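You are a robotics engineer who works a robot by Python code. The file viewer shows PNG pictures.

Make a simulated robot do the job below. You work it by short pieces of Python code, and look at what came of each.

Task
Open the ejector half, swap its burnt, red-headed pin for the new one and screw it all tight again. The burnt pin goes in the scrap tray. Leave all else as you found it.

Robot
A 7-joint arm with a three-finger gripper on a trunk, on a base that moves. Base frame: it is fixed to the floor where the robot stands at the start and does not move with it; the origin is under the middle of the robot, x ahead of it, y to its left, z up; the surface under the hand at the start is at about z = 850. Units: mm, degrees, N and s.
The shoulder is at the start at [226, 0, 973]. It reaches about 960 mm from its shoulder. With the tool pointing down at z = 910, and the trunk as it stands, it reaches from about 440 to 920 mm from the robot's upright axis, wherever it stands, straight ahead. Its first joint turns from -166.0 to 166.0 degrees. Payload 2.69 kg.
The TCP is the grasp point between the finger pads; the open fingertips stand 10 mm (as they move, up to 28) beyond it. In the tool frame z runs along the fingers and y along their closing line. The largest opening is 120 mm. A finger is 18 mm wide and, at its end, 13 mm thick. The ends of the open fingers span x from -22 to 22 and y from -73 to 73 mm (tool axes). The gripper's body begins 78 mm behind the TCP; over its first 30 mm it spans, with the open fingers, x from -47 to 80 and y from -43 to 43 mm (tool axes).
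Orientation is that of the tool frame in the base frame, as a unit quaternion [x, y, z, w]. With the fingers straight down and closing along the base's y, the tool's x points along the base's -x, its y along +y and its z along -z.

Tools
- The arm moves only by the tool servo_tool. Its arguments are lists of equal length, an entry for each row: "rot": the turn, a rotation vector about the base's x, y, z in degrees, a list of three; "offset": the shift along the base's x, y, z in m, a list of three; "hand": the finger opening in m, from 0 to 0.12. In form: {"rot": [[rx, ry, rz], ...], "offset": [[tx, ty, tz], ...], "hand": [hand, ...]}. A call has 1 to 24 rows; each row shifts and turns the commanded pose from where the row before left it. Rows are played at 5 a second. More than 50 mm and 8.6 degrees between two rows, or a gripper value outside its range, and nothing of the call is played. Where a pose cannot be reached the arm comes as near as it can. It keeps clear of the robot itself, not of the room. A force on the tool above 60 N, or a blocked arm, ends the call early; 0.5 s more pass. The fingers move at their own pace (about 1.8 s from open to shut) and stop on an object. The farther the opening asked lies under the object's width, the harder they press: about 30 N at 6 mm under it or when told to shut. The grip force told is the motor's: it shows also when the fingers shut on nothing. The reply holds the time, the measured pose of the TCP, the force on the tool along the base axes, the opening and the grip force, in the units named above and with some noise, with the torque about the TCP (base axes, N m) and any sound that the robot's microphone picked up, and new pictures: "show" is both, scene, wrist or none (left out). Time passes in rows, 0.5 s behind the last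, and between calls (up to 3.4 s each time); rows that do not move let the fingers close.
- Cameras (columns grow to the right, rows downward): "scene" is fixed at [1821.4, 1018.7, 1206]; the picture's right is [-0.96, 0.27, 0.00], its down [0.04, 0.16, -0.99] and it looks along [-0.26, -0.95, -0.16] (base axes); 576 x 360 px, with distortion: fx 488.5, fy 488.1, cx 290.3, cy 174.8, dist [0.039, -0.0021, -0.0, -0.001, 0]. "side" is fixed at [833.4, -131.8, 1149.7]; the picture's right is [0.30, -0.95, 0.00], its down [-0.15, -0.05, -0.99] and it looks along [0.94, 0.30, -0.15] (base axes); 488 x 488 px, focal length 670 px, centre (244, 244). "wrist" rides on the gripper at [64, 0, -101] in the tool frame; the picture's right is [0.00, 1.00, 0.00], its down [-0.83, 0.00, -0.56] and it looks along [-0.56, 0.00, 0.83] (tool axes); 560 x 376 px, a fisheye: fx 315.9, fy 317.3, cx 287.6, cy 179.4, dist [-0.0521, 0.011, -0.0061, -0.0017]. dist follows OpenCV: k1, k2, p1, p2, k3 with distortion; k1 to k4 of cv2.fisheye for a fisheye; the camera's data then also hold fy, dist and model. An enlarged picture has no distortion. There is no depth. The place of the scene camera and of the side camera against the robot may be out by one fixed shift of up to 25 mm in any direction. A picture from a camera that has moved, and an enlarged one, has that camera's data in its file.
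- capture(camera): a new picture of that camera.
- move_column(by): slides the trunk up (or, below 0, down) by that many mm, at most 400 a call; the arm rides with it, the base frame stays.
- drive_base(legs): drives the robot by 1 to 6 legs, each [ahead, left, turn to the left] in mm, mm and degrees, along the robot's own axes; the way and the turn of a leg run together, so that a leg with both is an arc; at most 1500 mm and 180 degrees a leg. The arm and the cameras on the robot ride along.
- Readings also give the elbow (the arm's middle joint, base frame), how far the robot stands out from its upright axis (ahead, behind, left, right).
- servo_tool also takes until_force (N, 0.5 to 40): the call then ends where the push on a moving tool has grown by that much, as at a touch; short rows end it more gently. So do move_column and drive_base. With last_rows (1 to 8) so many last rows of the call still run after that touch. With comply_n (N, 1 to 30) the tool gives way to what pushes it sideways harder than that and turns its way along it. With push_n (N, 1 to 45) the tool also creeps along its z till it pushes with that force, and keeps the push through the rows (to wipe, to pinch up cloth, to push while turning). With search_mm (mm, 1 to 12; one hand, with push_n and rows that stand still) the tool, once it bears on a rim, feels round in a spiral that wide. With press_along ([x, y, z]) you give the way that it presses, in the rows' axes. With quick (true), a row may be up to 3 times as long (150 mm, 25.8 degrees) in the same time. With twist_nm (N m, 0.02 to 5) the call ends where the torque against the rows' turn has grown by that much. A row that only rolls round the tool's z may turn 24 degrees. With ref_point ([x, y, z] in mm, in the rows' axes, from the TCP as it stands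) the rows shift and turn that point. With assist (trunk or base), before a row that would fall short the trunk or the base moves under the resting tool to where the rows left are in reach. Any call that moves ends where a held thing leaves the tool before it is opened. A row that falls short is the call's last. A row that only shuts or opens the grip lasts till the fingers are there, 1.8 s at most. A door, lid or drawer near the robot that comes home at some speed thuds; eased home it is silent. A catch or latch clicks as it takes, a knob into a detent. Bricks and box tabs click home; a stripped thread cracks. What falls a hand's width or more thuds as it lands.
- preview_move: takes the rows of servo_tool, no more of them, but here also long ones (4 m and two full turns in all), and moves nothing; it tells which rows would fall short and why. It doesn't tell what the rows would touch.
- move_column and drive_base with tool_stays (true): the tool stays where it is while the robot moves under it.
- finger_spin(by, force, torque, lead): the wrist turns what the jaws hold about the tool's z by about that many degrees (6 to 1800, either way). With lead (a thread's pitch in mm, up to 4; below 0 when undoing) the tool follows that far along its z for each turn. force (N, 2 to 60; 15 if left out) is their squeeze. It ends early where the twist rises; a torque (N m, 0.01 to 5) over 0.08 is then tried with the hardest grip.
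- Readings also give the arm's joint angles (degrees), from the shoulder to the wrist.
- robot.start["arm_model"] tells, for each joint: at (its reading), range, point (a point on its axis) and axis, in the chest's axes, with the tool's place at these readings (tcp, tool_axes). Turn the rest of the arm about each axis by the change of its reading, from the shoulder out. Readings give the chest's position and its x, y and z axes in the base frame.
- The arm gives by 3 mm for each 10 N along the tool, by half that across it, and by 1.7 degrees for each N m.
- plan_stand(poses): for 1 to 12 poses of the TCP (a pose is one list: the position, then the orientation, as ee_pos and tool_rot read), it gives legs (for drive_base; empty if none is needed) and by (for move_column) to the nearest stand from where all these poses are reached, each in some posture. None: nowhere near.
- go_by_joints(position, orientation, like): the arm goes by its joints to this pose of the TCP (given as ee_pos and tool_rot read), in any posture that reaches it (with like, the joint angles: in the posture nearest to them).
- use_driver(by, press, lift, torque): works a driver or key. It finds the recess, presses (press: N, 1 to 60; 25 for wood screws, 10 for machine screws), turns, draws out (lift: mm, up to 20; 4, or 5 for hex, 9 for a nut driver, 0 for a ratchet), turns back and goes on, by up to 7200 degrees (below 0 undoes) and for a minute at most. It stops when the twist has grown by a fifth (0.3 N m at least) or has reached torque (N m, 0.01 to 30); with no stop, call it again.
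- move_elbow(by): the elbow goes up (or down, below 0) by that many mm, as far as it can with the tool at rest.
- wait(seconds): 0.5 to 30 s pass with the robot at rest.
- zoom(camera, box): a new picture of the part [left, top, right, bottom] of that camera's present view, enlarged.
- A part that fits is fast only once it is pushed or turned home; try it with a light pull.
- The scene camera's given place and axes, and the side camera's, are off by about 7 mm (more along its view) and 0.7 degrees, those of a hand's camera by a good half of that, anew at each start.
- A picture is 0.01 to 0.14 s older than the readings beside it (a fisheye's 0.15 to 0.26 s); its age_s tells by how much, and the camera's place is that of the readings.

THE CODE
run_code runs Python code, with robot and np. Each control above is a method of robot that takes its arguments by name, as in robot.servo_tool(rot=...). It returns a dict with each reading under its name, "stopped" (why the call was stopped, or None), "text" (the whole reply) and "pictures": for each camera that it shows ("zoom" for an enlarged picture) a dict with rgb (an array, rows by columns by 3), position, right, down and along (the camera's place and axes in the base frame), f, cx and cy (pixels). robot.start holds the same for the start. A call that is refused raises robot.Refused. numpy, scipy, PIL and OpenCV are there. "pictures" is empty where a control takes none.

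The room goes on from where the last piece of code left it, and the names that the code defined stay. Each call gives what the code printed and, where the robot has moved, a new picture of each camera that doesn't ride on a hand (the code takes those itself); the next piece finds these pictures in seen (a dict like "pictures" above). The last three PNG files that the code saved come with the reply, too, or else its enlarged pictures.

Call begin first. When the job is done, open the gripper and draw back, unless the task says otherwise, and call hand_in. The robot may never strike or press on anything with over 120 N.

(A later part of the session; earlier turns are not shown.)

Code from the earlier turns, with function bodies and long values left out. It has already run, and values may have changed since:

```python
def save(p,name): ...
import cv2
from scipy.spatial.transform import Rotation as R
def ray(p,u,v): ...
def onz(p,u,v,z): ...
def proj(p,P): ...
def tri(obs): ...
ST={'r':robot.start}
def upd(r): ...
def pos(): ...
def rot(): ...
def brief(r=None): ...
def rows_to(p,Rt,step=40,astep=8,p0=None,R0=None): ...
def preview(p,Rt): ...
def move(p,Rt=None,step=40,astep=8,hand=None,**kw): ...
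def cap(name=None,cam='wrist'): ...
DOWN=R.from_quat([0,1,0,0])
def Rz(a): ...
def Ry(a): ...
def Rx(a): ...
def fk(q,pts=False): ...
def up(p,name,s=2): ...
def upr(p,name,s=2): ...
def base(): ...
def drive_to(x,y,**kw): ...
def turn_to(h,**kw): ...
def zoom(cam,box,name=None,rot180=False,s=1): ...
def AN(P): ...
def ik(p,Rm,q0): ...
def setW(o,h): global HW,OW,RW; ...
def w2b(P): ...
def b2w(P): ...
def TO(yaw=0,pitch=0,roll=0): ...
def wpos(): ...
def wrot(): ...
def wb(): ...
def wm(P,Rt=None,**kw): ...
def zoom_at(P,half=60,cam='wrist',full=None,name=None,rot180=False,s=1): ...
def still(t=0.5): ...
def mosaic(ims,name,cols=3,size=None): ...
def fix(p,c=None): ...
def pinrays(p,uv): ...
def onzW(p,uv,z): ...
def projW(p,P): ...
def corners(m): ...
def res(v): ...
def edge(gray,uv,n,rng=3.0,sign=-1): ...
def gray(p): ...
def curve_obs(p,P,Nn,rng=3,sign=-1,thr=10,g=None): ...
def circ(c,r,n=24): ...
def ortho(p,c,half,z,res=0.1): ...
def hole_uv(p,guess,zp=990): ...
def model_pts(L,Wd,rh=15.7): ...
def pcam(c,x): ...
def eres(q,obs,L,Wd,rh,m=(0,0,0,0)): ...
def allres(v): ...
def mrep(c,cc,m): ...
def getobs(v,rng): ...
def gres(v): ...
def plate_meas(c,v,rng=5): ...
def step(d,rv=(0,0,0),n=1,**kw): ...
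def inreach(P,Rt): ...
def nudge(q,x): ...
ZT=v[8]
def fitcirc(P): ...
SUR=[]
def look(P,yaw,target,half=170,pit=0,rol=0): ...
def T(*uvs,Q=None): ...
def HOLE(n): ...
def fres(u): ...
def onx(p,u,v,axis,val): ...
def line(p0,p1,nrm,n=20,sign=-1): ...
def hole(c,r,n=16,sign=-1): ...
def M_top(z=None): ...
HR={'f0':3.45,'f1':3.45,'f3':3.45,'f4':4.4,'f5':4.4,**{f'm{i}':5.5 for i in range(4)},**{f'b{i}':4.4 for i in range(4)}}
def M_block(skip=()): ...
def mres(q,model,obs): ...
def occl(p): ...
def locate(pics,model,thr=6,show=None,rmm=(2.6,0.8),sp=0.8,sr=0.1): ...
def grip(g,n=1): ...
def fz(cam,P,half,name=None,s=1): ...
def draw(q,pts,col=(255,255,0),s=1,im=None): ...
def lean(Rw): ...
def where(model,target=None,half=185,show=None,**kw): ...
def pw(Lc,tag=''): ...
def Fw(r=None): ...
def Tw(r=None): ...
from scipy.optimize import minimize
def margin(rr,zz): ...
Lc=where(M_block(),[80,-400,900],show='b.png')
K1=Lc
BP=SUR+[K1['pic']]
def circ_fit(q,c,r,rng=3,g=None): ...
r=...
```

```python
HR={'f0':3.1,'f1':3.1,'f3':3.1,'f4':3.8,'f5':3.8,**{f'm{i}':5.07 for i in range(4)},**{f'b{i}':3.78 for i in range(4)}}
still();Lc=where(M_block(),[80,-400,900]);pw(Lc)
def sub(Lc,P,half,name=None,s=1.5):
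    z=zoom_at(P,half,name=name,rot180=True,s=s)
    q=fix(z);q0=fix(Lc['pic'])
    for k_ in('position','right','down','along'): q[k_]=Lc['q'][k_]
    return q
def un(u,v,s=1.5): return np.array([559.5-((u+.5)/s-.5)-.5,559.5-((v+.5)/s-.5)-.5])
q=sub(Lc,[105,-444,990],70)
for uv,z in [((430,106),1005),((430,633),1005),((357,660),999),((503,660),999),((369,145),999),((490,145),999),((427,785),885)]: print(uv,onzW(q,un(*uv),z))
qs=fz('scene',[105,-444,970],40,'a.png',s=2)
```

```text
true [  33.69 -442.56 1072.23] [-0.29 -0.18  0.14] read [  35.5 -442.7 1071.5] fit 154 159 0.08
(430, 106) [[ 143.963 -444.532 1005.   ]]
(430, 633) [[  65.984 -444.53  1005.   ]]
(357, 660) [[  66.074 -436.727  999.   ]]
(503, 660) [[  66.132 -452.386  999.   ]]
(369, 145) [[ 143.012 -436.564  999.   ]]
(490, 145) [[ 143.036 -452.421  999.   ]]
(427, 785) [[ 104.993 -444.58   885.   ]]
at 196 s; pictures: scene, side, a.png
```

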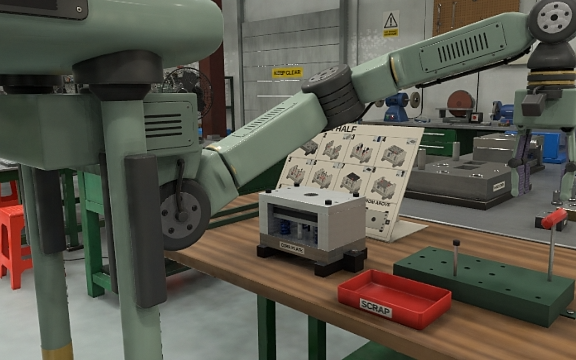

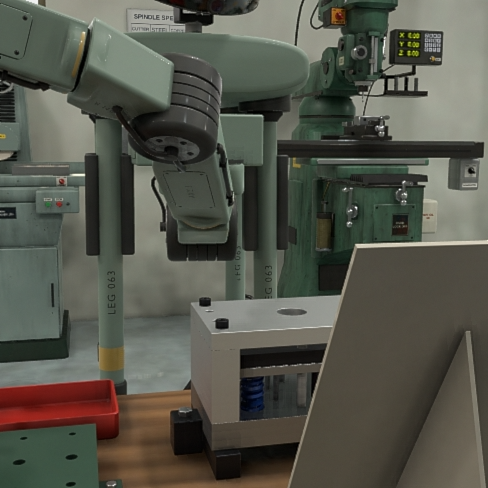

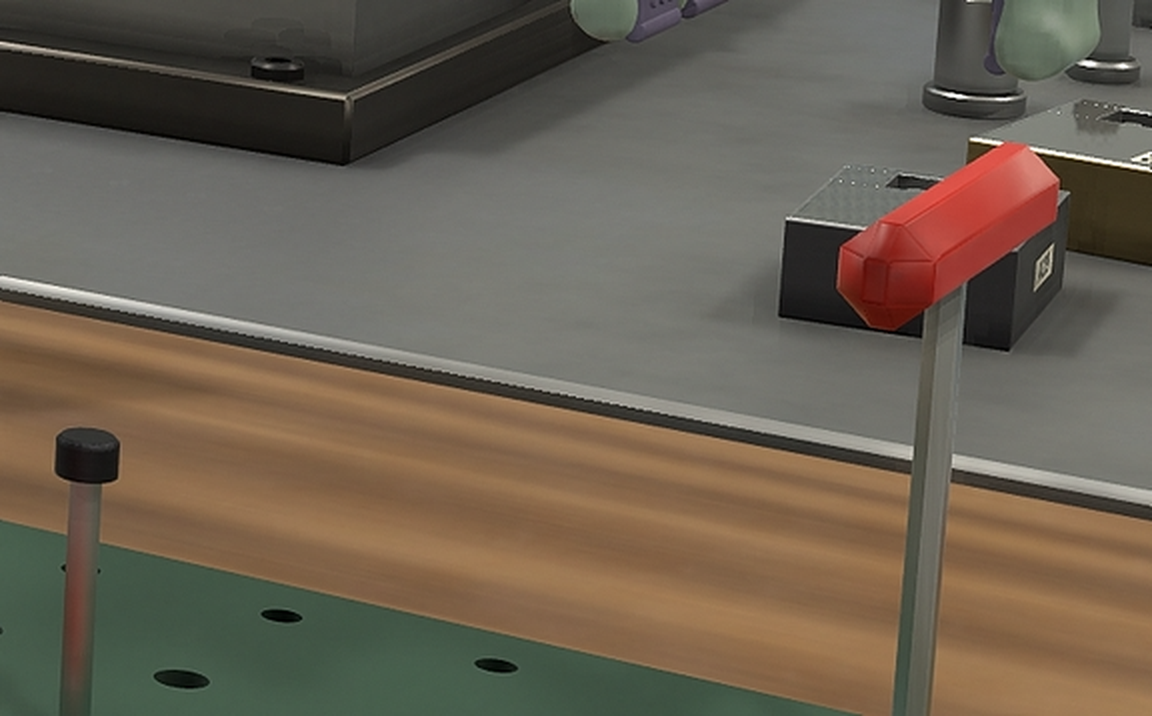

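```python
def TOw(yaw=0): return Rz(yaw)*DOWN
def servo(P,Rw,model,target=None,tol=0.45,atol=0.2,it=5,tolz=1.0,quiet=False,ref=None,**kw):
    # ref: a point in the tool frame that is to be brought to P
    ref=np.zeros(3) if ref is None else np.array(ref,float)
    for i in range(it+1):
        still();Lc=where(model,target,**kw)
        rv=np.degrees((Rw*Lc['R'].inv()).as_rotvec())
        d=np.array(P,float)-(Lc['tcp']+Lc['R'].apply(ref))
        if Lc['n']<25 or np.linalg.norm(Lc['x'][:3])>4: pw(Lc,'POOR FIT');raise RuntimeError('poor fit')
        if (np.hypot(d[0],d[1])<tol and abs(d[2])<tolz and np.abs(rv).max()<atol) or i==it: break
        if np.abs(rv).max()<atol: rv*=0
        else: d=np.array(P,float)-Rw.apply(ref)-Lc['tcp']
        n=int(max(1,np.ceil(np.linalg.norm(d)/15),np.ceil(np.linalg.norm(rv)/4)))
        r=step(d,rv,n)
        if r['stopped']: print(r['stopped']);raise RuntimeError('stopped')
    if not quiet: pw(Lc,f'servo it{i} err {d.round(2)}')
    return Lc
KEY=np.array([105.0,-444.5,992.])
wm(KEY+[0,0,60],TO(0),hand=0.04)
Lc=servo(KEY+[0,0,50],TOw(0),M_block(),[60,-380,885],tol=1)
step((0,0,-50),n=5)
Lc=servo(KEY,TOw(0),M_block(),[60,-380,885],show='b.png');wb()
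fz('scene',[105,-444,980],40,'a.png',s=1.5)
```

```text
servo it5 err [1.08 0.35 0.68] true [ 103.92 -444.85 1041.32] [ 0.24 -0.23  0.18] read [ 104.5 -444.9 1040.4] fit 201 202 0.07
servo it5 err [ 0.17 -0.56  0.29] true [ 104.83 -443.94  991.71] [-0.06 -0.01 -0.  ] read [ 105.6 -444.6  990.4] fit 199 204 0.11
t 211.3 W [ 105.6 -444.6  990.4] yaw/lean [-0.   0.1 -0.1] F [-0.7  0.2  0. ] T [-0.03  0.02  0.01] gap 40.0 gf 0.1 q [ 10 109  90  58  74 100 111] stop None
at 211 s; pictures: scene, side, b.png, a.png
```

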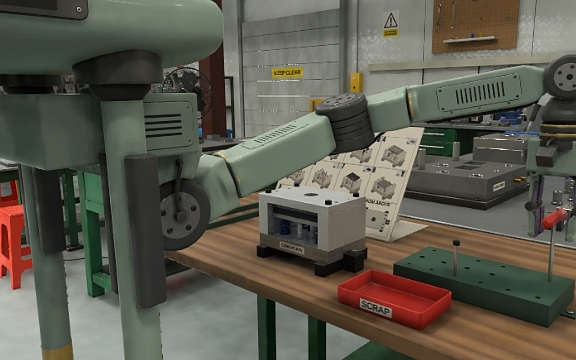

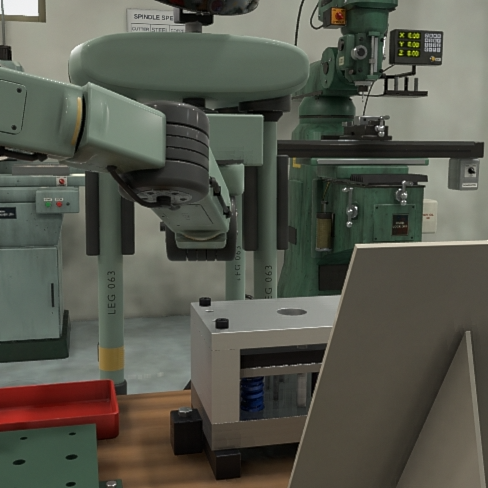

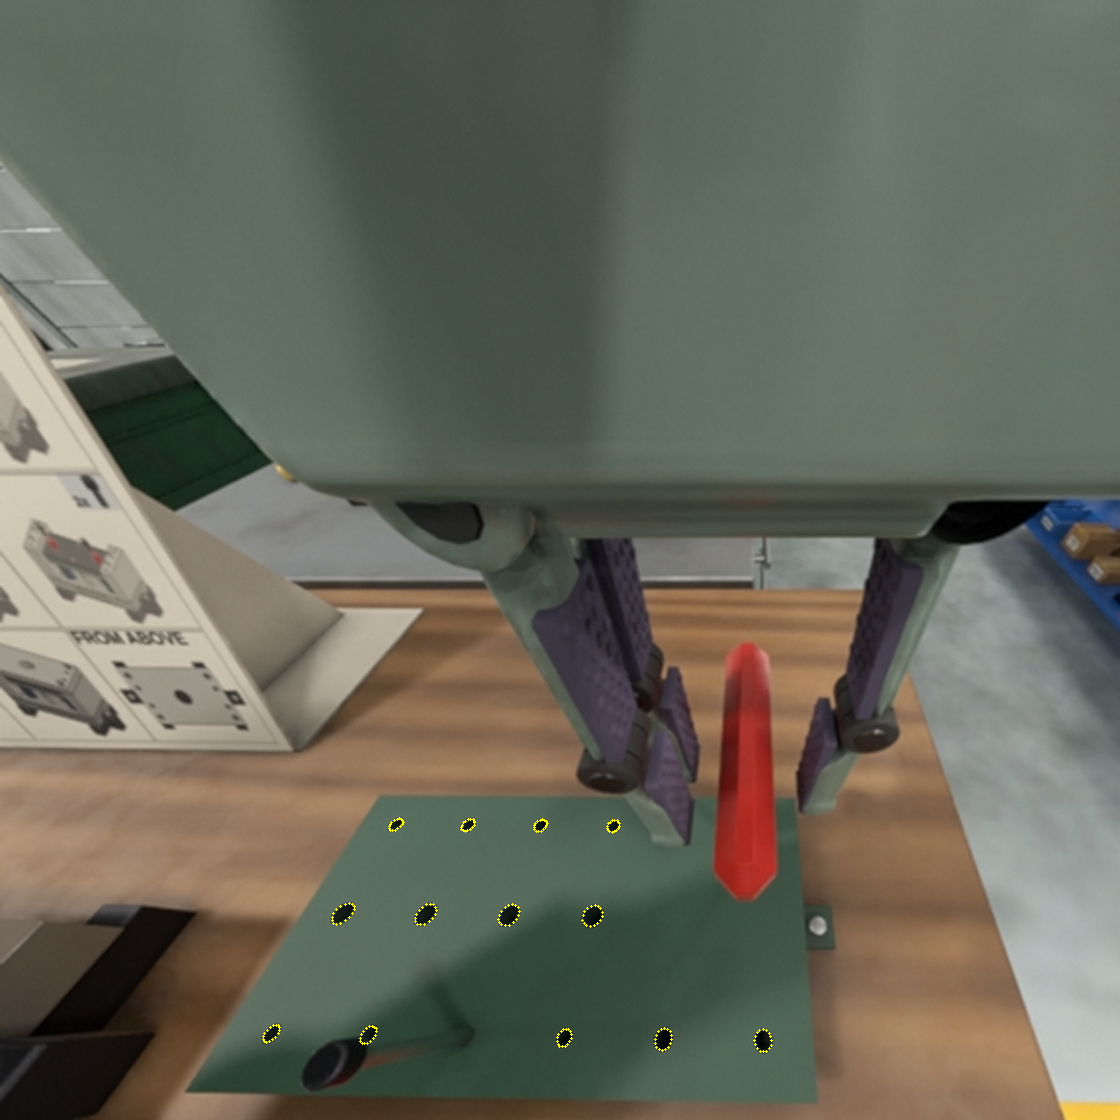

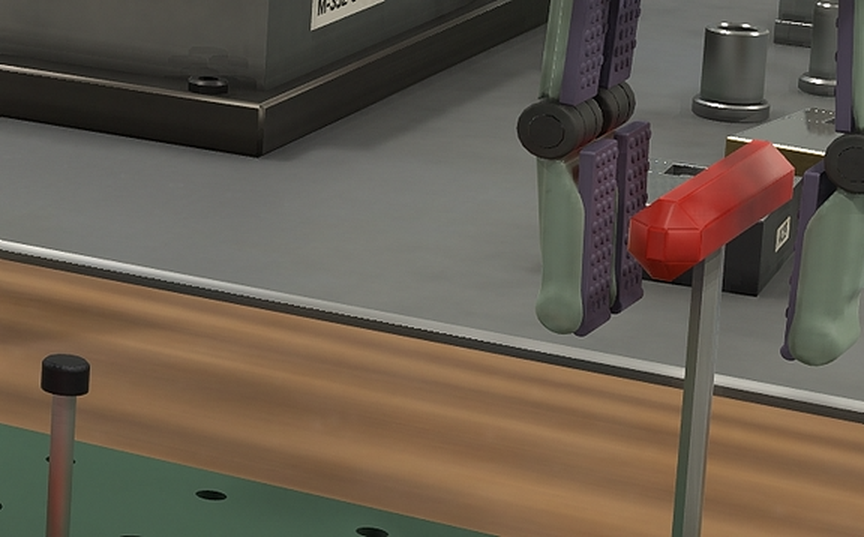

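```python
print(b2w(ST['r']['elbow']))
grip(0);still();wb();Lk=where(M_block(),[60,-380,885]);pw(Lk)
r=step((0,0,20),n=5,until_force=12);wb()
r=step((0,0,45),n=5,until_force=12);still();wb()
Lk2=where(M_block(),[60,-380,885]);pw(Lk2)
qs=fz('scene',[105,-444,980],65,'a.png',s=2)
qt=fz('scene',[105,-444,915],22,'b.png',s=1.5)
```

```text
[ -50.013 -126.537 1155.8  ]
t 213.0 W [ 105.6 -444.6  990.3] yaw/lean [-0.   0.1 -0.1] F [ 0.3 -0.3  0. ] T [0.02 0.01 0.  ] gap 15.0 gf 29.7 q [ 10 109  90  58  74 100 111] stop None
 true [ 104.88 -443.93  991.63] [-0.07  0.02 -0.01] read [ 105.6 -444.6  990.3] fit 198 204 0.1
t 214.4 W [ 106.8 -445.4 1011.3] yaw/lean [-0.   0.1 -0. ] F [ 0.1  0.2 -2.1] T [0.04 0.02 0.01] gap 15.0 gf 30.3 q [ 11 110  89  54  74 102 112] stop None
t 217.1 W [ 104.8 -445.5 1056.1] yaw/lean [-0.   0.1 -0.1] F [-0.8  0.  -0.5] T [-0.01 -0.    0.  ] gap 15.0 gf 30.0 q [ 15 113  89  48  73 106 115] stop None
 true [ 104.61 -444.86 1056.67] [-0.05 -0.01 -0.03] read [ 104.8 -445.5 1056.1] fit 203 203 0.07
at 217 s; pictures: scene, side, a.png, b.png
```

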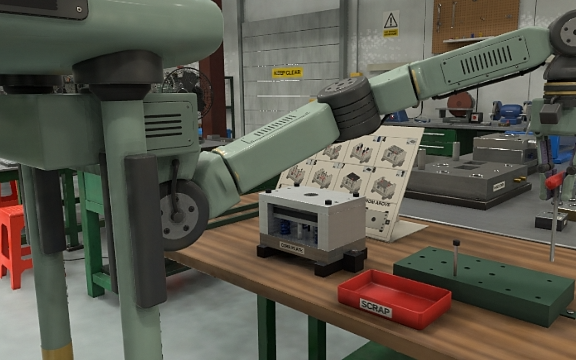

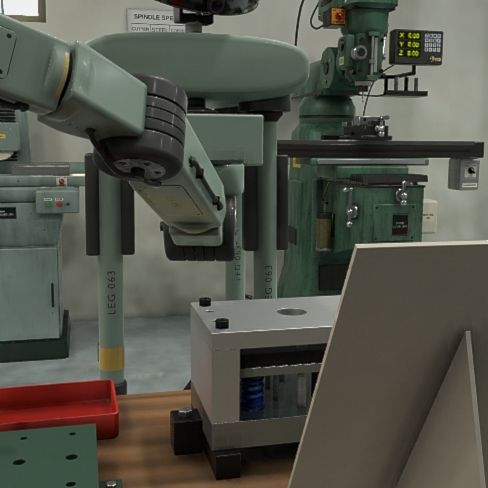

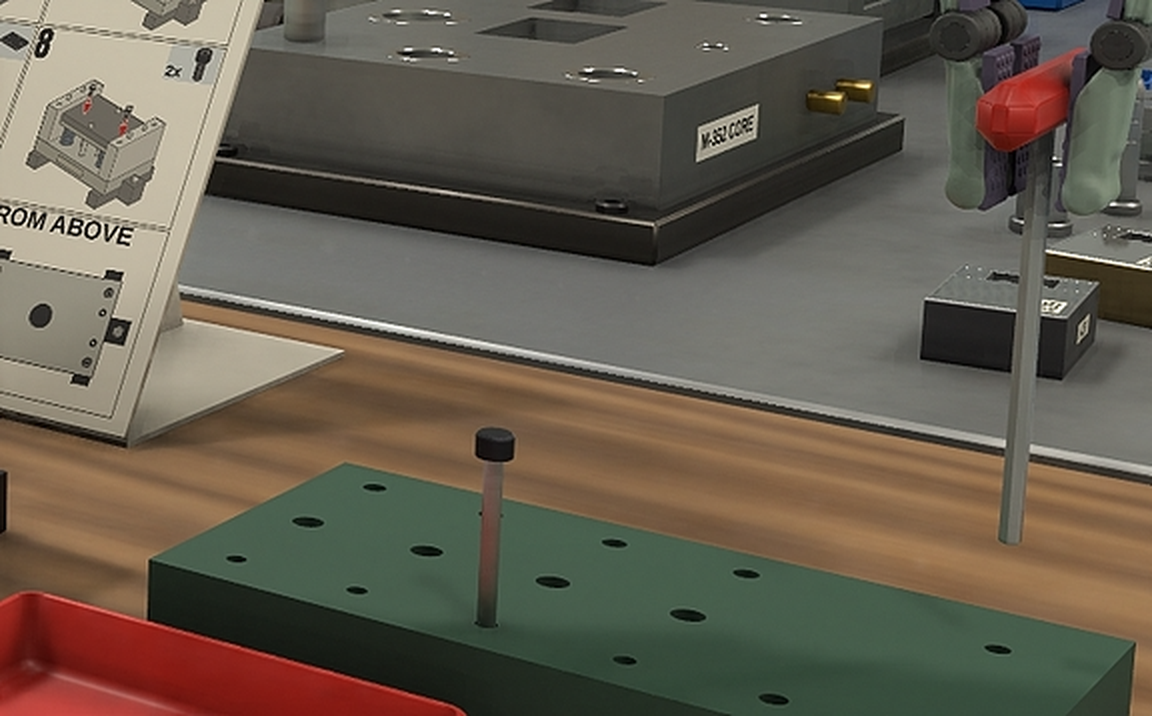

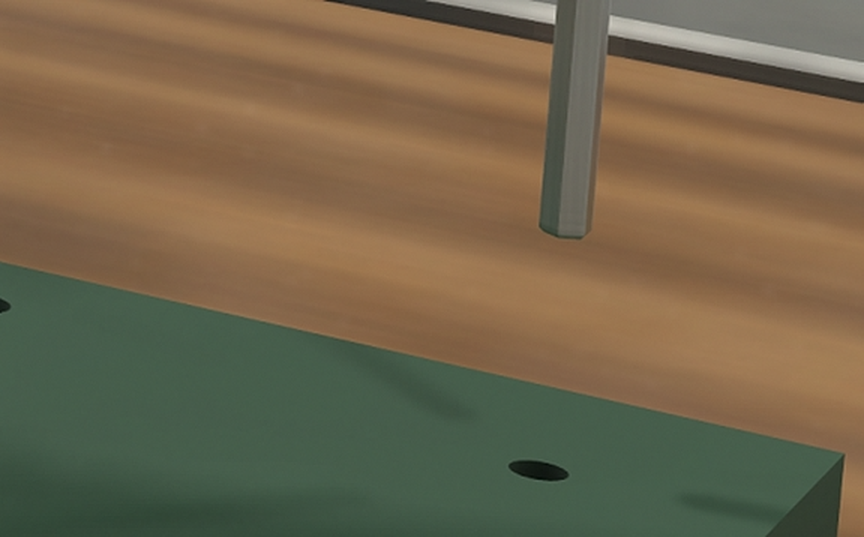

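```python
tp=onx(qt,565/1.5,232/1.5,0,104.6);print(tp,Lk2['tcp']-tp)
wm([50,-330,1110],TO(0));wm([-46,-180,1140],TO(0));wb()
wm([-45.7,-84.1,1145],TO(0));still();wb()
Lc=where(M_top(),[0,0,ZT],show='c.png');pw(Lc)
qs=fz('scene',[-45.7,-84.1,1010],18,'a.png',s=1.5);qd=fz('side',[-45.7,-84.1,1010],30,'b.png',s=1.5)
```

```text
[ 104.6   -445.12   920.916] [  0.009   0.264 135.757]
t 219.7 W [ -46.9 -185.3 1145.2] yaw/lean [-0.  -0.1  0.1] F [-0.2 -0.1 -0.6] T [-0.03 -0.04  0.  ] gap 15.0 gf 29.8 q [-39 120  56 103  50 110  99] stop None
t 221.3 W [ -43.   -81.8 1142.5] yaw/lean [ 0.1  0.1 -0. ] F [ 0.5  0.5 -0.9] T [-0.01 -0.04  0.  ] gap 15.0 gf 29.9 q [-54 114  51 108  51 116 108] stop None
 true [ -42.48  -81.   1141.69] [ 0.04  0.17 -0.15] read [ -43.   -81.8 1142.5] fit 51 104 0.32
at 221 s; pictures: scene, side, c.png, a.png, b.png
```

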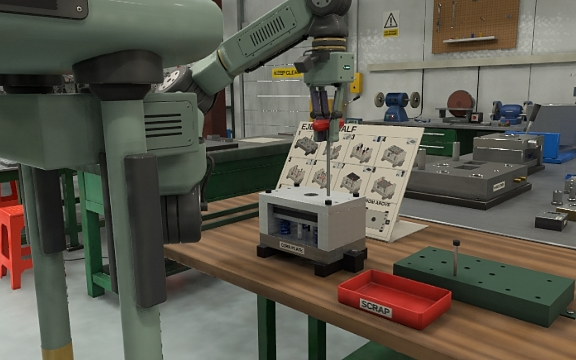

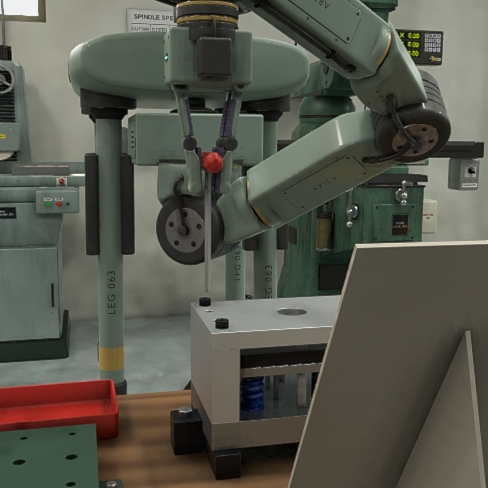

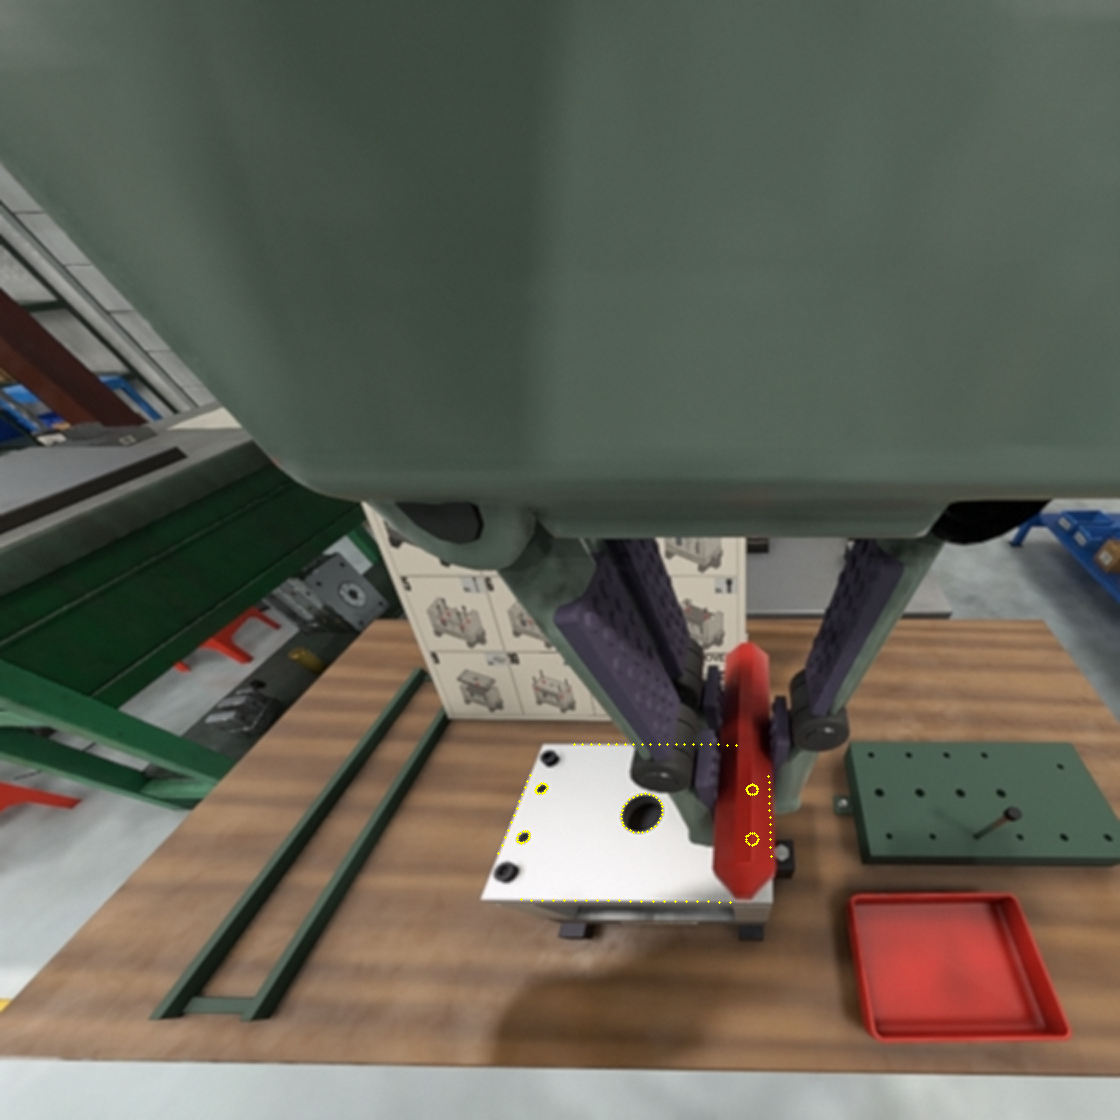

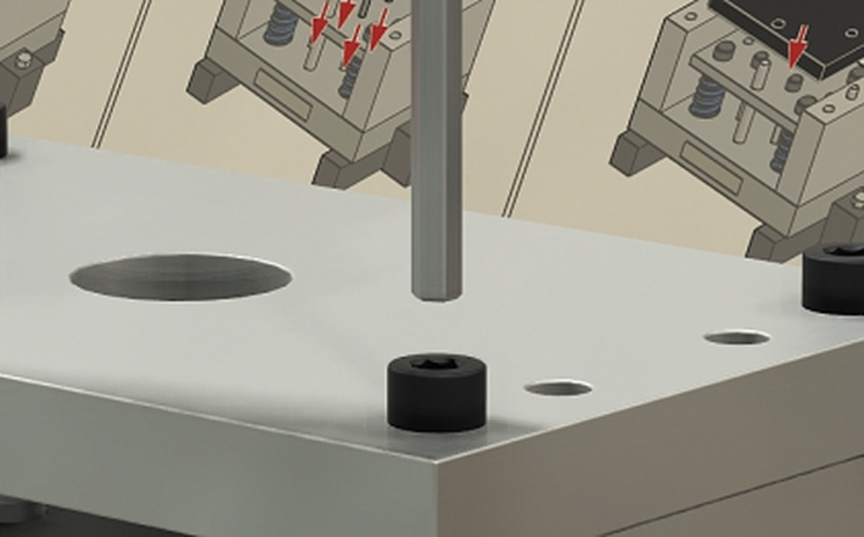

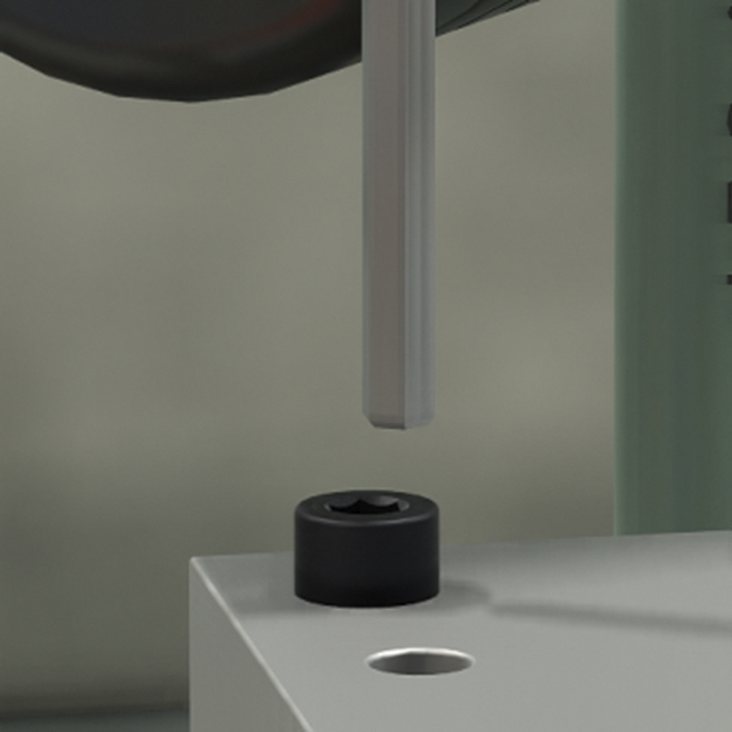

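```python
def triW(*obs):
    X,e=tri([(q,(u+.5)/s-.5,(v+.5)/s-.5) for q,u,v,s in obs]);return b2w(X),e
tipP=triW((qs,437,298,1.5),(qd,398,423,1.5));print('tip',tipP)
print('screw',triW((qs,436,362,1.5),(qd,367,503,1.5)))
def occl(p):
    im=np.asarray(p['rgb']).astype(float);m=(im[...,2]>im[...,1]+8)&(im[...,0]>im[...,1]+2)&(im.mean(2)>28)
    m|=(im[...,0]>2.0*im[...,1])&(im[...,0]>60)
    m=cv2.morphologyEx(m.astype('uint8'),cv2.MORPH_OPEN,np.ones((5,5)));return cv2.dilate(m,np.ones((13,13)))>0
def where(model,target=None,half=None,show=None,**kw):
    full=cap();uv=np.concatenate([projW(full,m['P']) for m in model]);H,Wd=full['rgb'].shape[:2]
    ok=(uv[:,0]>0)&(uv[:,0]<Wd)&(uv[:,1]>0)&(uv[:,1]<H-30);uv=uv[ok]
    lo=np.maximum(uv.min(0)-8,0);hi=np.minimum(uv.max(0)+8,[Wd,H])
    n=2 if hi[0]-lo[0]>1.5*(hi[1]-lo[1]) and hi[0]-lo[0]>200 else 1
    xs=np.linspace(lo[0],hi[0],n+1);pics=[]
    for i in range(n): pics.append(zoom('wrist',[xs[i],lo[1],xs[i+1],hi[1]]))
    Lc=locate(pics,model,show=show,**kw);Lc['pic']=pics[0];Lc['pics']=pics
    return Lc
_wm=lambda P,Rt=None,**kw: move(w2b(P),Rt,**kw)
def wm(P,Rt=None,**kw):
    r=_wm(P,Rt,**kw);st=r['stopped'];still()
    if st: raise RuntimeError(st)
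    return r
Lc=where(M_top(),show='a.png');pw(Lc);print(Lc['R'].inv().apply(tipP[0]-Lc['tcp']))
r=upd(robot.move_elbow(by=25));print(r['text'])
```

```text
tip (array([ -43.158,  -81.75 , 1006.2  ]), [0.04, 0.04])
screw (array([-46.144, -84.016, 998.391]), [0.02, 0.02])
 true [ -43.17  -81.02 1141.75] [-0.07  0.1  -0.1 ] read [ -43.   -81.8 1142.5] fit 122 130 0.1
[ -0.258  -0.967 135.553]
t: 221.9
ee_pos: [1497.4, 118.9, 1142.6]
tool_rot: [0.963, 0.27, 0.003, 0.002]
force: [-1.1, 0.0, -0.5]
ft_torque: [-0.01, 0.03, 0.03]
finger_gap: 15.0
gripper_force: 30.5
joint angles: [-58.0, 119.2, 53.4, 107.7, 48.3, 110.7, 112.4]
elbow: [1778.0, -53.6, 1230.5]
trunk travel left (down, up): [-613.0, 0.0]
robot x, y, heading: [2002.7, 364.6, -149.1]
stands out: [610.0, 306.0, 308.0, 306.0]
chest position: [1896.3, 300.3, 1036.3]
chest axes: [[-0.8572, -0.5149, 0.0003], [0.5149, -0.8572, 0.0001], [0.0002, 0.0002, 1.0]]
at 222 s; pictures: scene, side, a.png
```

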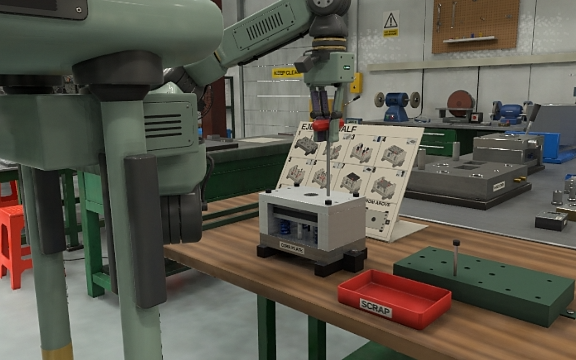

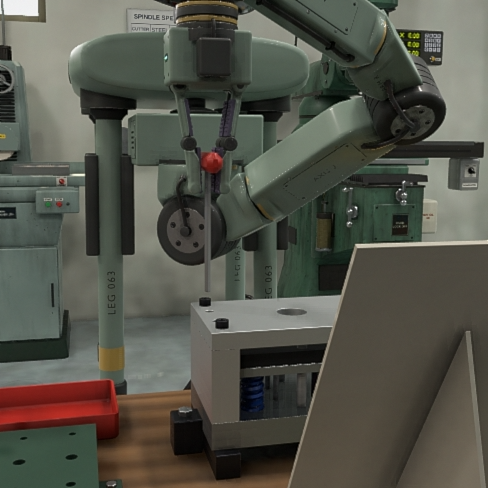

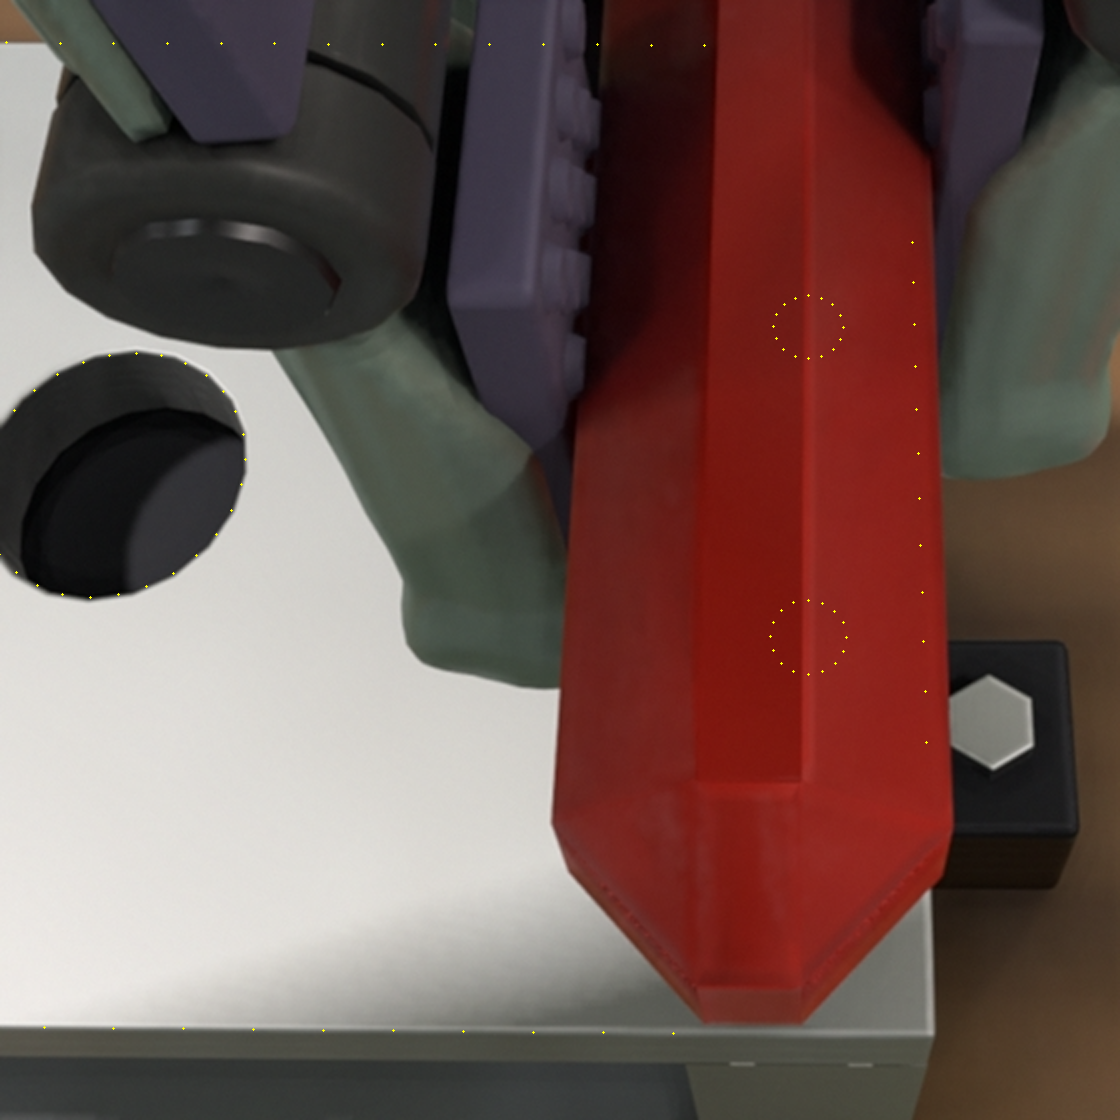

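```python
KT=np.array([-0.26,-0.97,135.55])
SC={'FR':np.array([-46,-84.1]),'BR':np.array([46,-84.1]),'FL':np.array([-46,84.1]),'BL':np.array([46,84.1])}
ZH=998.4
Lc=servo([*SC['FR'],ZH+5],TOw(0),M_top(),ref=KT,tol=0.8,atol=0.3,it=3)
r=upd(robot.use_driver(by=-360,press=10,lift=5));print(r['text']);still();wb()
qs=fz('scene',[-45.7,-84.1,1010],18,'a.png',s=1.5);qd=fz('side',[-45.7,-84.1,1010],30,'b.png',s=1.5)
```

```text
servo it3 err [ 1.29 -0.44  0.26] true [ -47.06  -82.75 1138.69] [-0.04  0.21 -0.02] read [ -47.1  -82.  1139.7] fit 110 119 0.11
t: 264.7
ee_pos: [1497.7, 122.7, 1130.1]
tool_rot: [0.217, 0.976, 0.0, -0.001]
force: [0.1, 0.3, -0.2]
ft_torque: [0.02, 0.0, 0.02]
finger_gap: 15.0
gripper_force: 30.5
joint angles: [-63.3, 124.2, 56.1, 109.9, 45.0, 103.9, -7.0]
elbow: [1803.4, -38.6, 1255.4]
trunk travel left (down, up): [-613.0, 0.0]
robot x, y, heading: [2002.7, 364.6, -149.1]
stands out: [617.0, 306.0, 313.0, 306.0]
chest position: [1896.1, 300.1, 1036.6]
chest axes: [[-0.8572, -0.5149, 0.0], [0.5149, -0.8572, 0.0], [0.0, 0.0, 1.0]]
turned: -359.0
t 265.2 W [ -45.2  -84.7 1129.9] yaw/lean [123.7  -0.    0.2] F [-0.3 -0.4 -1.2] T [-0.01  0.03  0.02] gap 15.0 gf 30.1 q [-61 122  55 110  46 106  -9] stop None
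at 265 s; pictures: scene, side, a.png, b.png
```

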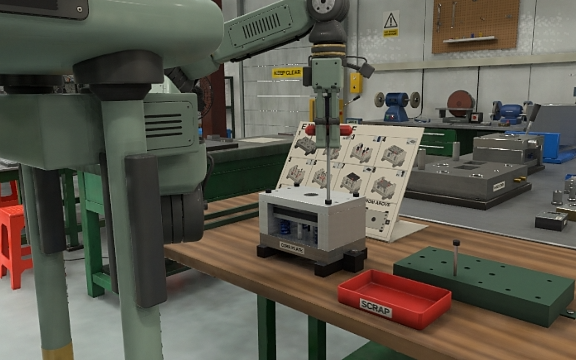

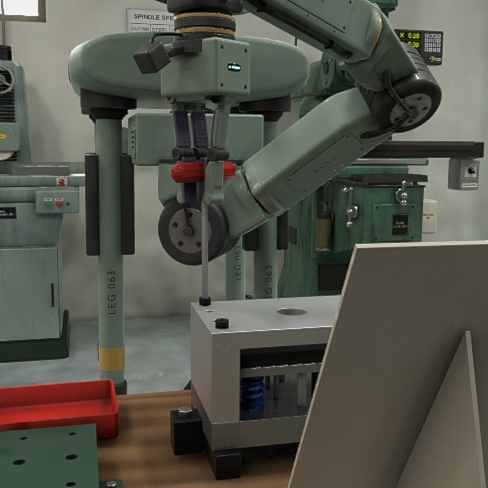

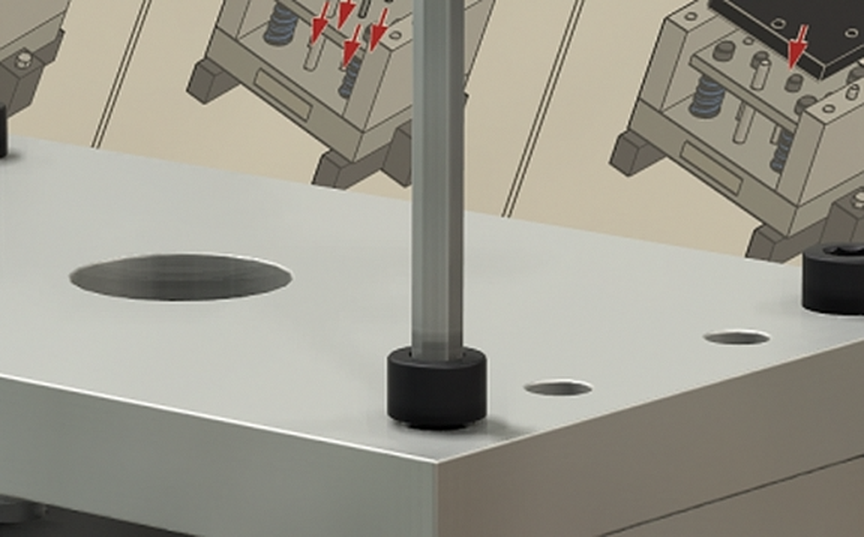

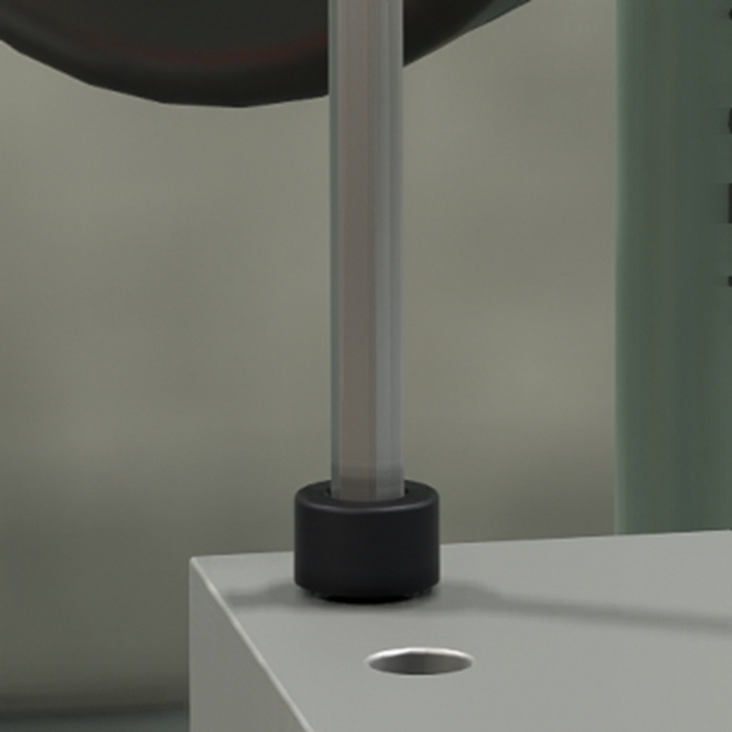

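```python
import time
t0=time.time()
for i in range(3):
    r=step((0,0,0),(0,0,10),n=2);print(Tw(),Fw())
r=step((0,0,14),n=4,until_force=10);wb()
Lc=where(M_top());pw(Lc);print(time.time()-t0)
wm([*SC['BR'],1143],TO(0));wb()
Lc=servo([*SC['BR'],ZH+5],TOw(0),M_top(),ref=KT,tol=0.8,atol=0.3,it=3)
qs=fz('scene',[*SC['BR'],1010],18,'a.png',s=1.5);qd=fz('side',[*SC['BR'],1010],30,'b.png',s=1.5)
print(time.time()-t0)
```

```text
[ 0.148  0.109 -0.01 ] [-0.815  1.548 -0.5  ]
[0.134 0.106 0.01 ] [-1.334  0.693 -0.4  ]
[0.087 0.181 0.03 ] [-1.297  1.139 -2.6  ]
t 269.1 W [ -47.3  -82.9 1144.6] yaw/lean [153.4  -0.1   0.2] F [-0.4 -0.3 -1. ] T [-0.01 -0.02 -0.02] gap 15.0 gf 30.0 q [-60 121  53 108  47 109 -40] stop None
 true [ -46.04  -83.48 1143.93] [153.43  -0.11   0.44] read [ -47.3  -82.9 1144.6] fit 148 154 0.09
7.03310751914978
t 274.1 W [  47.1  -84.2 1144.1] yaw/lean [-0.  -0.5 -0.1] F [-0.2 -0.6 -0.1] T [0.03 0.04 0.  ] gap 15.0 gf 29.8 q [-47 116  60  93  60 115 119] stop None
servo it3 err [ 0.18 -0.71  0.65] true [  45.57  -82.86 1138.3 ] [-0.04  0.   -0.19] read [  46.7  -83.4 1137.2] fit 112 131 0.13
30.192360401153564
at 278 s; pictures: scene, side, a.png, b.png
```

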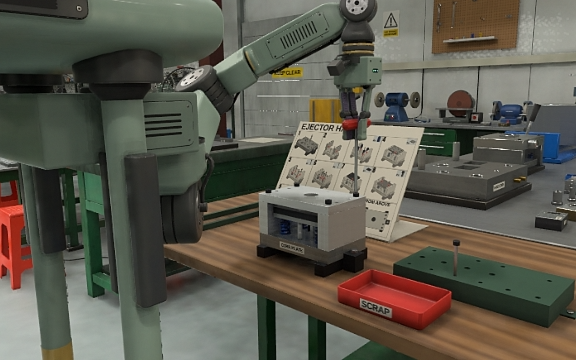

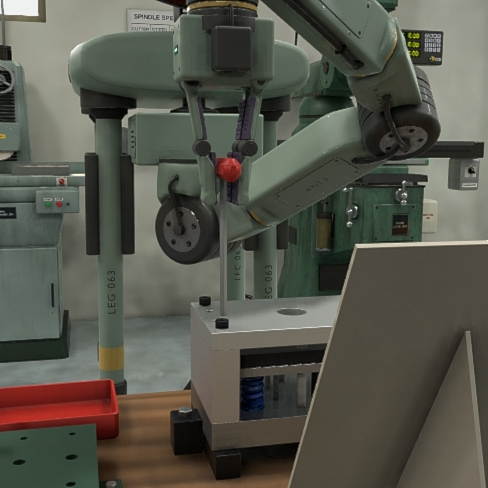

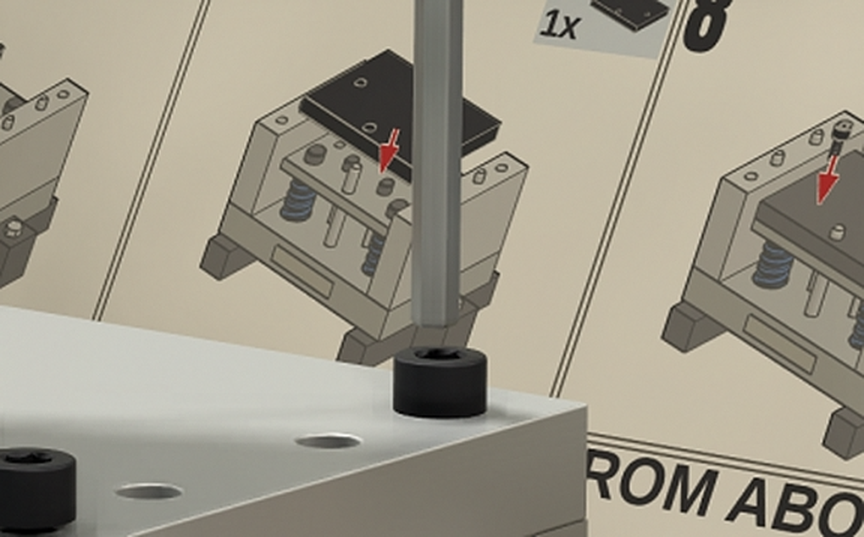

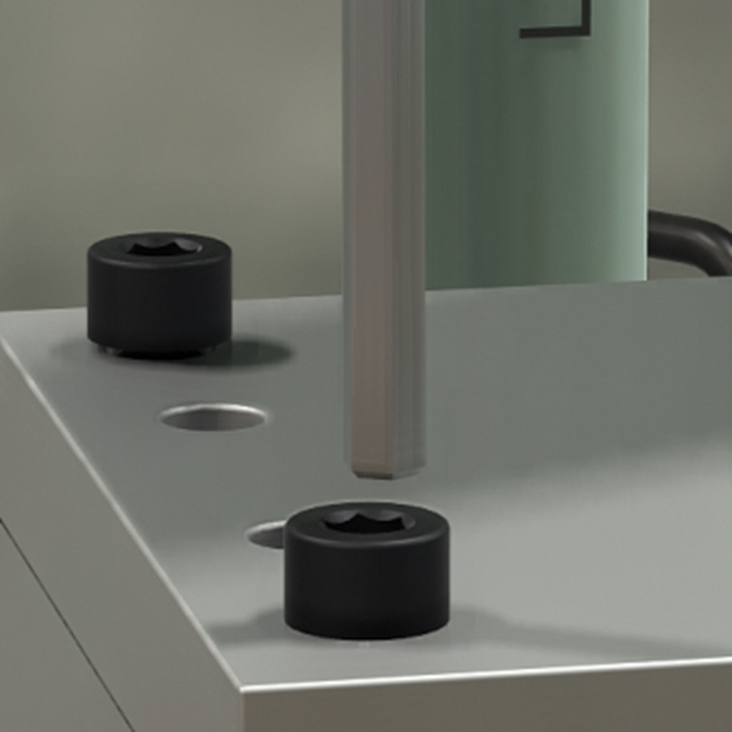

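```python
t0=time.time()
r=upd(robot.use_driver(by=20,press=10,lift=5,torque=0.2));print(r['text'].split('chest axes')[1].split('\n',1)[1]);still();wb();print(time.time()-t0)
Lc=where(M_top());pw(Lc)
qd=fz('side',[*SC['BR'],1010],30,'b.png',s=1)
```

```text
turned: 3.0
stopped: the twist has grown
t 304.3 W [  45.4  -85.5 1129. ] yaw/lean [163.4  -0.   -0.4] F [ 0.7 -0.2 -0.1] T [ 0.01  0.03 -0.03] gap 15.0 gf 30.2 q [-48 117  63  95  59 112 -43] stop None
24.067402362823486
 true [  46.22  -85.15 1129.24] [163.47  -0.    -0.19] read [  45.4  -85.5 1129. ] fit 95 98 0.06
at 304 s; pictures: scene, side, b.png
```

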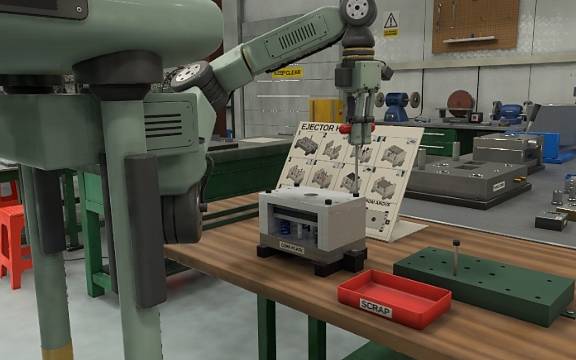

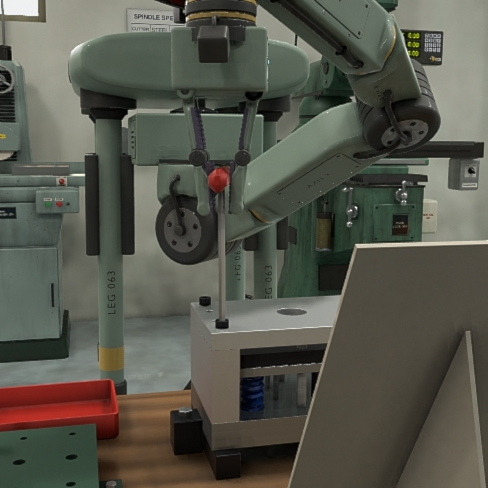

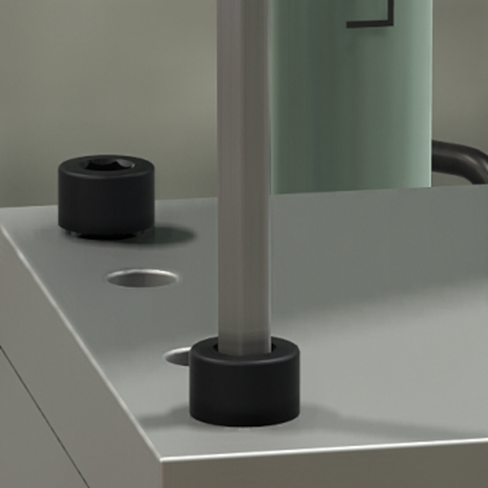

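```python
def twistlog(da,n,lim=2.5):
    out=[]
    for i in range(n):
        r=step((0,0,0),(0,0,da),n=1);out.append((round(wrot()[0],1),round(Tw()[2],2),round(Fw()[2],1),r['finger_gap']))
        if r['stopped'] or abs(Tw()[2])>lim: print(r['stopped']);break
    print(*[tuple(map(float,o)) for o in out]);return out
o=twistlog(2,25);wb()
```

```text
(165.5, 0.0, -0.4, 15.0) (167.5, -0.02, 0.1, 15.0) (169.6, -0.02, -1.6, 15.0) (171.3, 0.0, 0.8, 15.0) (173.2, 0.0, -0.3, 15.0) (175.2, -0.14, 1.5, 15.0) (176.9, -0.15, -2.5, 15.0) (179.2, -0.16, -2.6, 15.0) (-178.9, -0.18, -3.8, 15.0) (-177.1, -0.12, -3.0, 15.0) (-174.6, -0.09, 0.1, 15.0) (-173.0, -0.15, 0.2, 15.0) (-170.8, -0.11, 0.2, 15.0) (-168.8, -0.1, 0.5, 15.0) (-166.9, -0.12, -1.0, 15.0) (-164.6, -0.11, 0.1, 15.0) (-162.8, -0.08, 0.6, 15.0) (-161.0, -0.08, -1.7, 15.0) (-159.0, -0.08, -3.6, 15.0) (-156.7, -0.05, -0.6, 15.0) (-154.8, -0.06, -0.5, 15.0) (-152.7, -0.04, 0.1, 15.0) (-150.6, -0.05, -0.2, 15.0) (-148.7, -0.04, -0.2, 15.0) (-146.8, 0.0, -0.8, 15.0)
t 317.2 W [  47.9  -84.8 1128.6] yaw/lean [-146.8    0.     0. ] F [ 0.1  0.2 -0.8] T [-0.02 -0.02  0.  ] gap 15.0 gf 29.7 q [-51 121  66  95  55 108 -90] stop None
at 317 s; pictures: scene, side
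```

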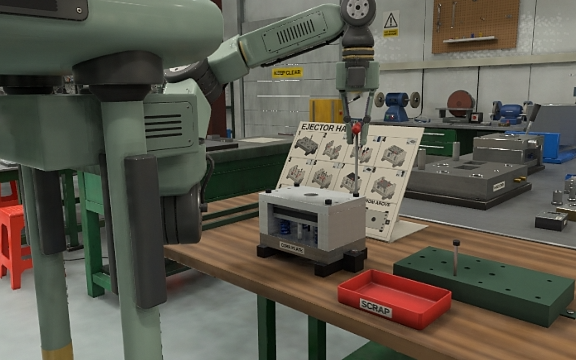

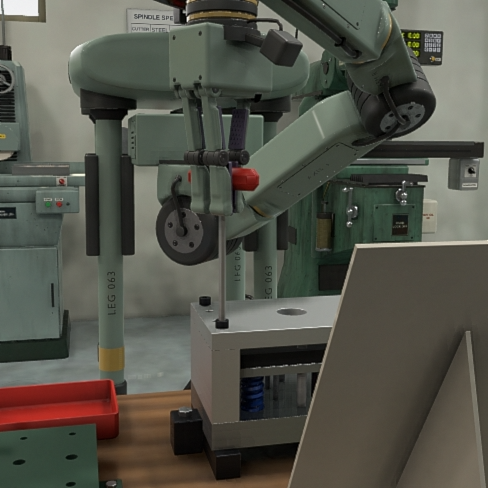

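```python
o=twistlog(-2.5,21,lim=0.3)
o=twistlog(5,14)
r=step((0,0,0),(0,0,50),n=5);wb()
r=step((0,0,14),n=4,until_force=10);wb()
qd=fz('side',[*SC['BR'],1010],30,'b.png',s=1)
```

```text
(-148.6, 0.02, 0.2, 15.0) (-151.5, -0.01, -0.9, 15.0) (-154.0, -0.01, -0.6, 15.0) (-156.6, -0.01, -0.2, 15.0) (-159.1, 0.03, -0.5, 15.0) (-161.6, 0.02, -2.9, 15.0) (-164.1, 0.01, 0.2, 15.0) (-166.5, 0.05, -2.2, 15.0) (-169.0, 0.04, -2.2, 15.0) (-171.4, 0.09, -2.4, 15.0) (-173.8, 0.09, -0.6, 15.0) (-176.7, 0.13, -0.3, 15.0) (-179.0, 0.09, -0.2, 15.0) (178.6, 0.1, 0.4, 15.0) (176.0, 0.14, -0.6, 15.0) (173.4, 0.15, -0.2, 15.0) (170.9, 0.16, 1.5, 15.0) (168.4, 0.17, 0.3, 15.0) (166.2, 0.19, 3.1, 15.0) (163.3, 0.21, 0.3, 15.0) (161.3, 0.19, -0.7, 15.0)
(165.6, -0.03, -0.1, 15.0) (170.8, 0.02, 0.0, 15.0) (175.7, -0.05, -1.1, 15.0) (-179.3, -0.14, 0.2, 15.0) (-174.2, -0.13, -0.2, 15.0) (-169.3, -0.13, 2.3, 15.0) (-164.3, -0.11, 3.1, 15.0) (-159.3, -0.07, -0.2, 15.0) (-154.4, -0.07, 0.0, 15.0) (-149.3, -0.06, -1.0, 15.0) (-144.3, -0.07, 0.0, 15.0) (-139.1, -0.03, 0.0, 15.0) (-134.2, -0.04, 1.4, 15.0) (-129.0, -0.03, -0.1, 15.0)
t 339.2 W [  47.3  -83.7 1128.7] yaw/lean [-78.8   0.1  -0.2] F [0.5 1.2 3.4] T [ 0.2  -0.03 -0.03] gap 15.0 gf 30.0 q [ -52  124   68   95   53  106 -156] stop None
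t 340.4 W [  45.8  -85.7 1144.3] yaw/lean [-79.1   0.3   0. ] F [ 0.1  0.8 -0.5] T [ 0.02 -0.01 -0.03] gap 15.0 gf 29.7 q [ -51  124   67   93   53  108 -156] stop None
at 340 s; pictures: scene, side, b.png
```

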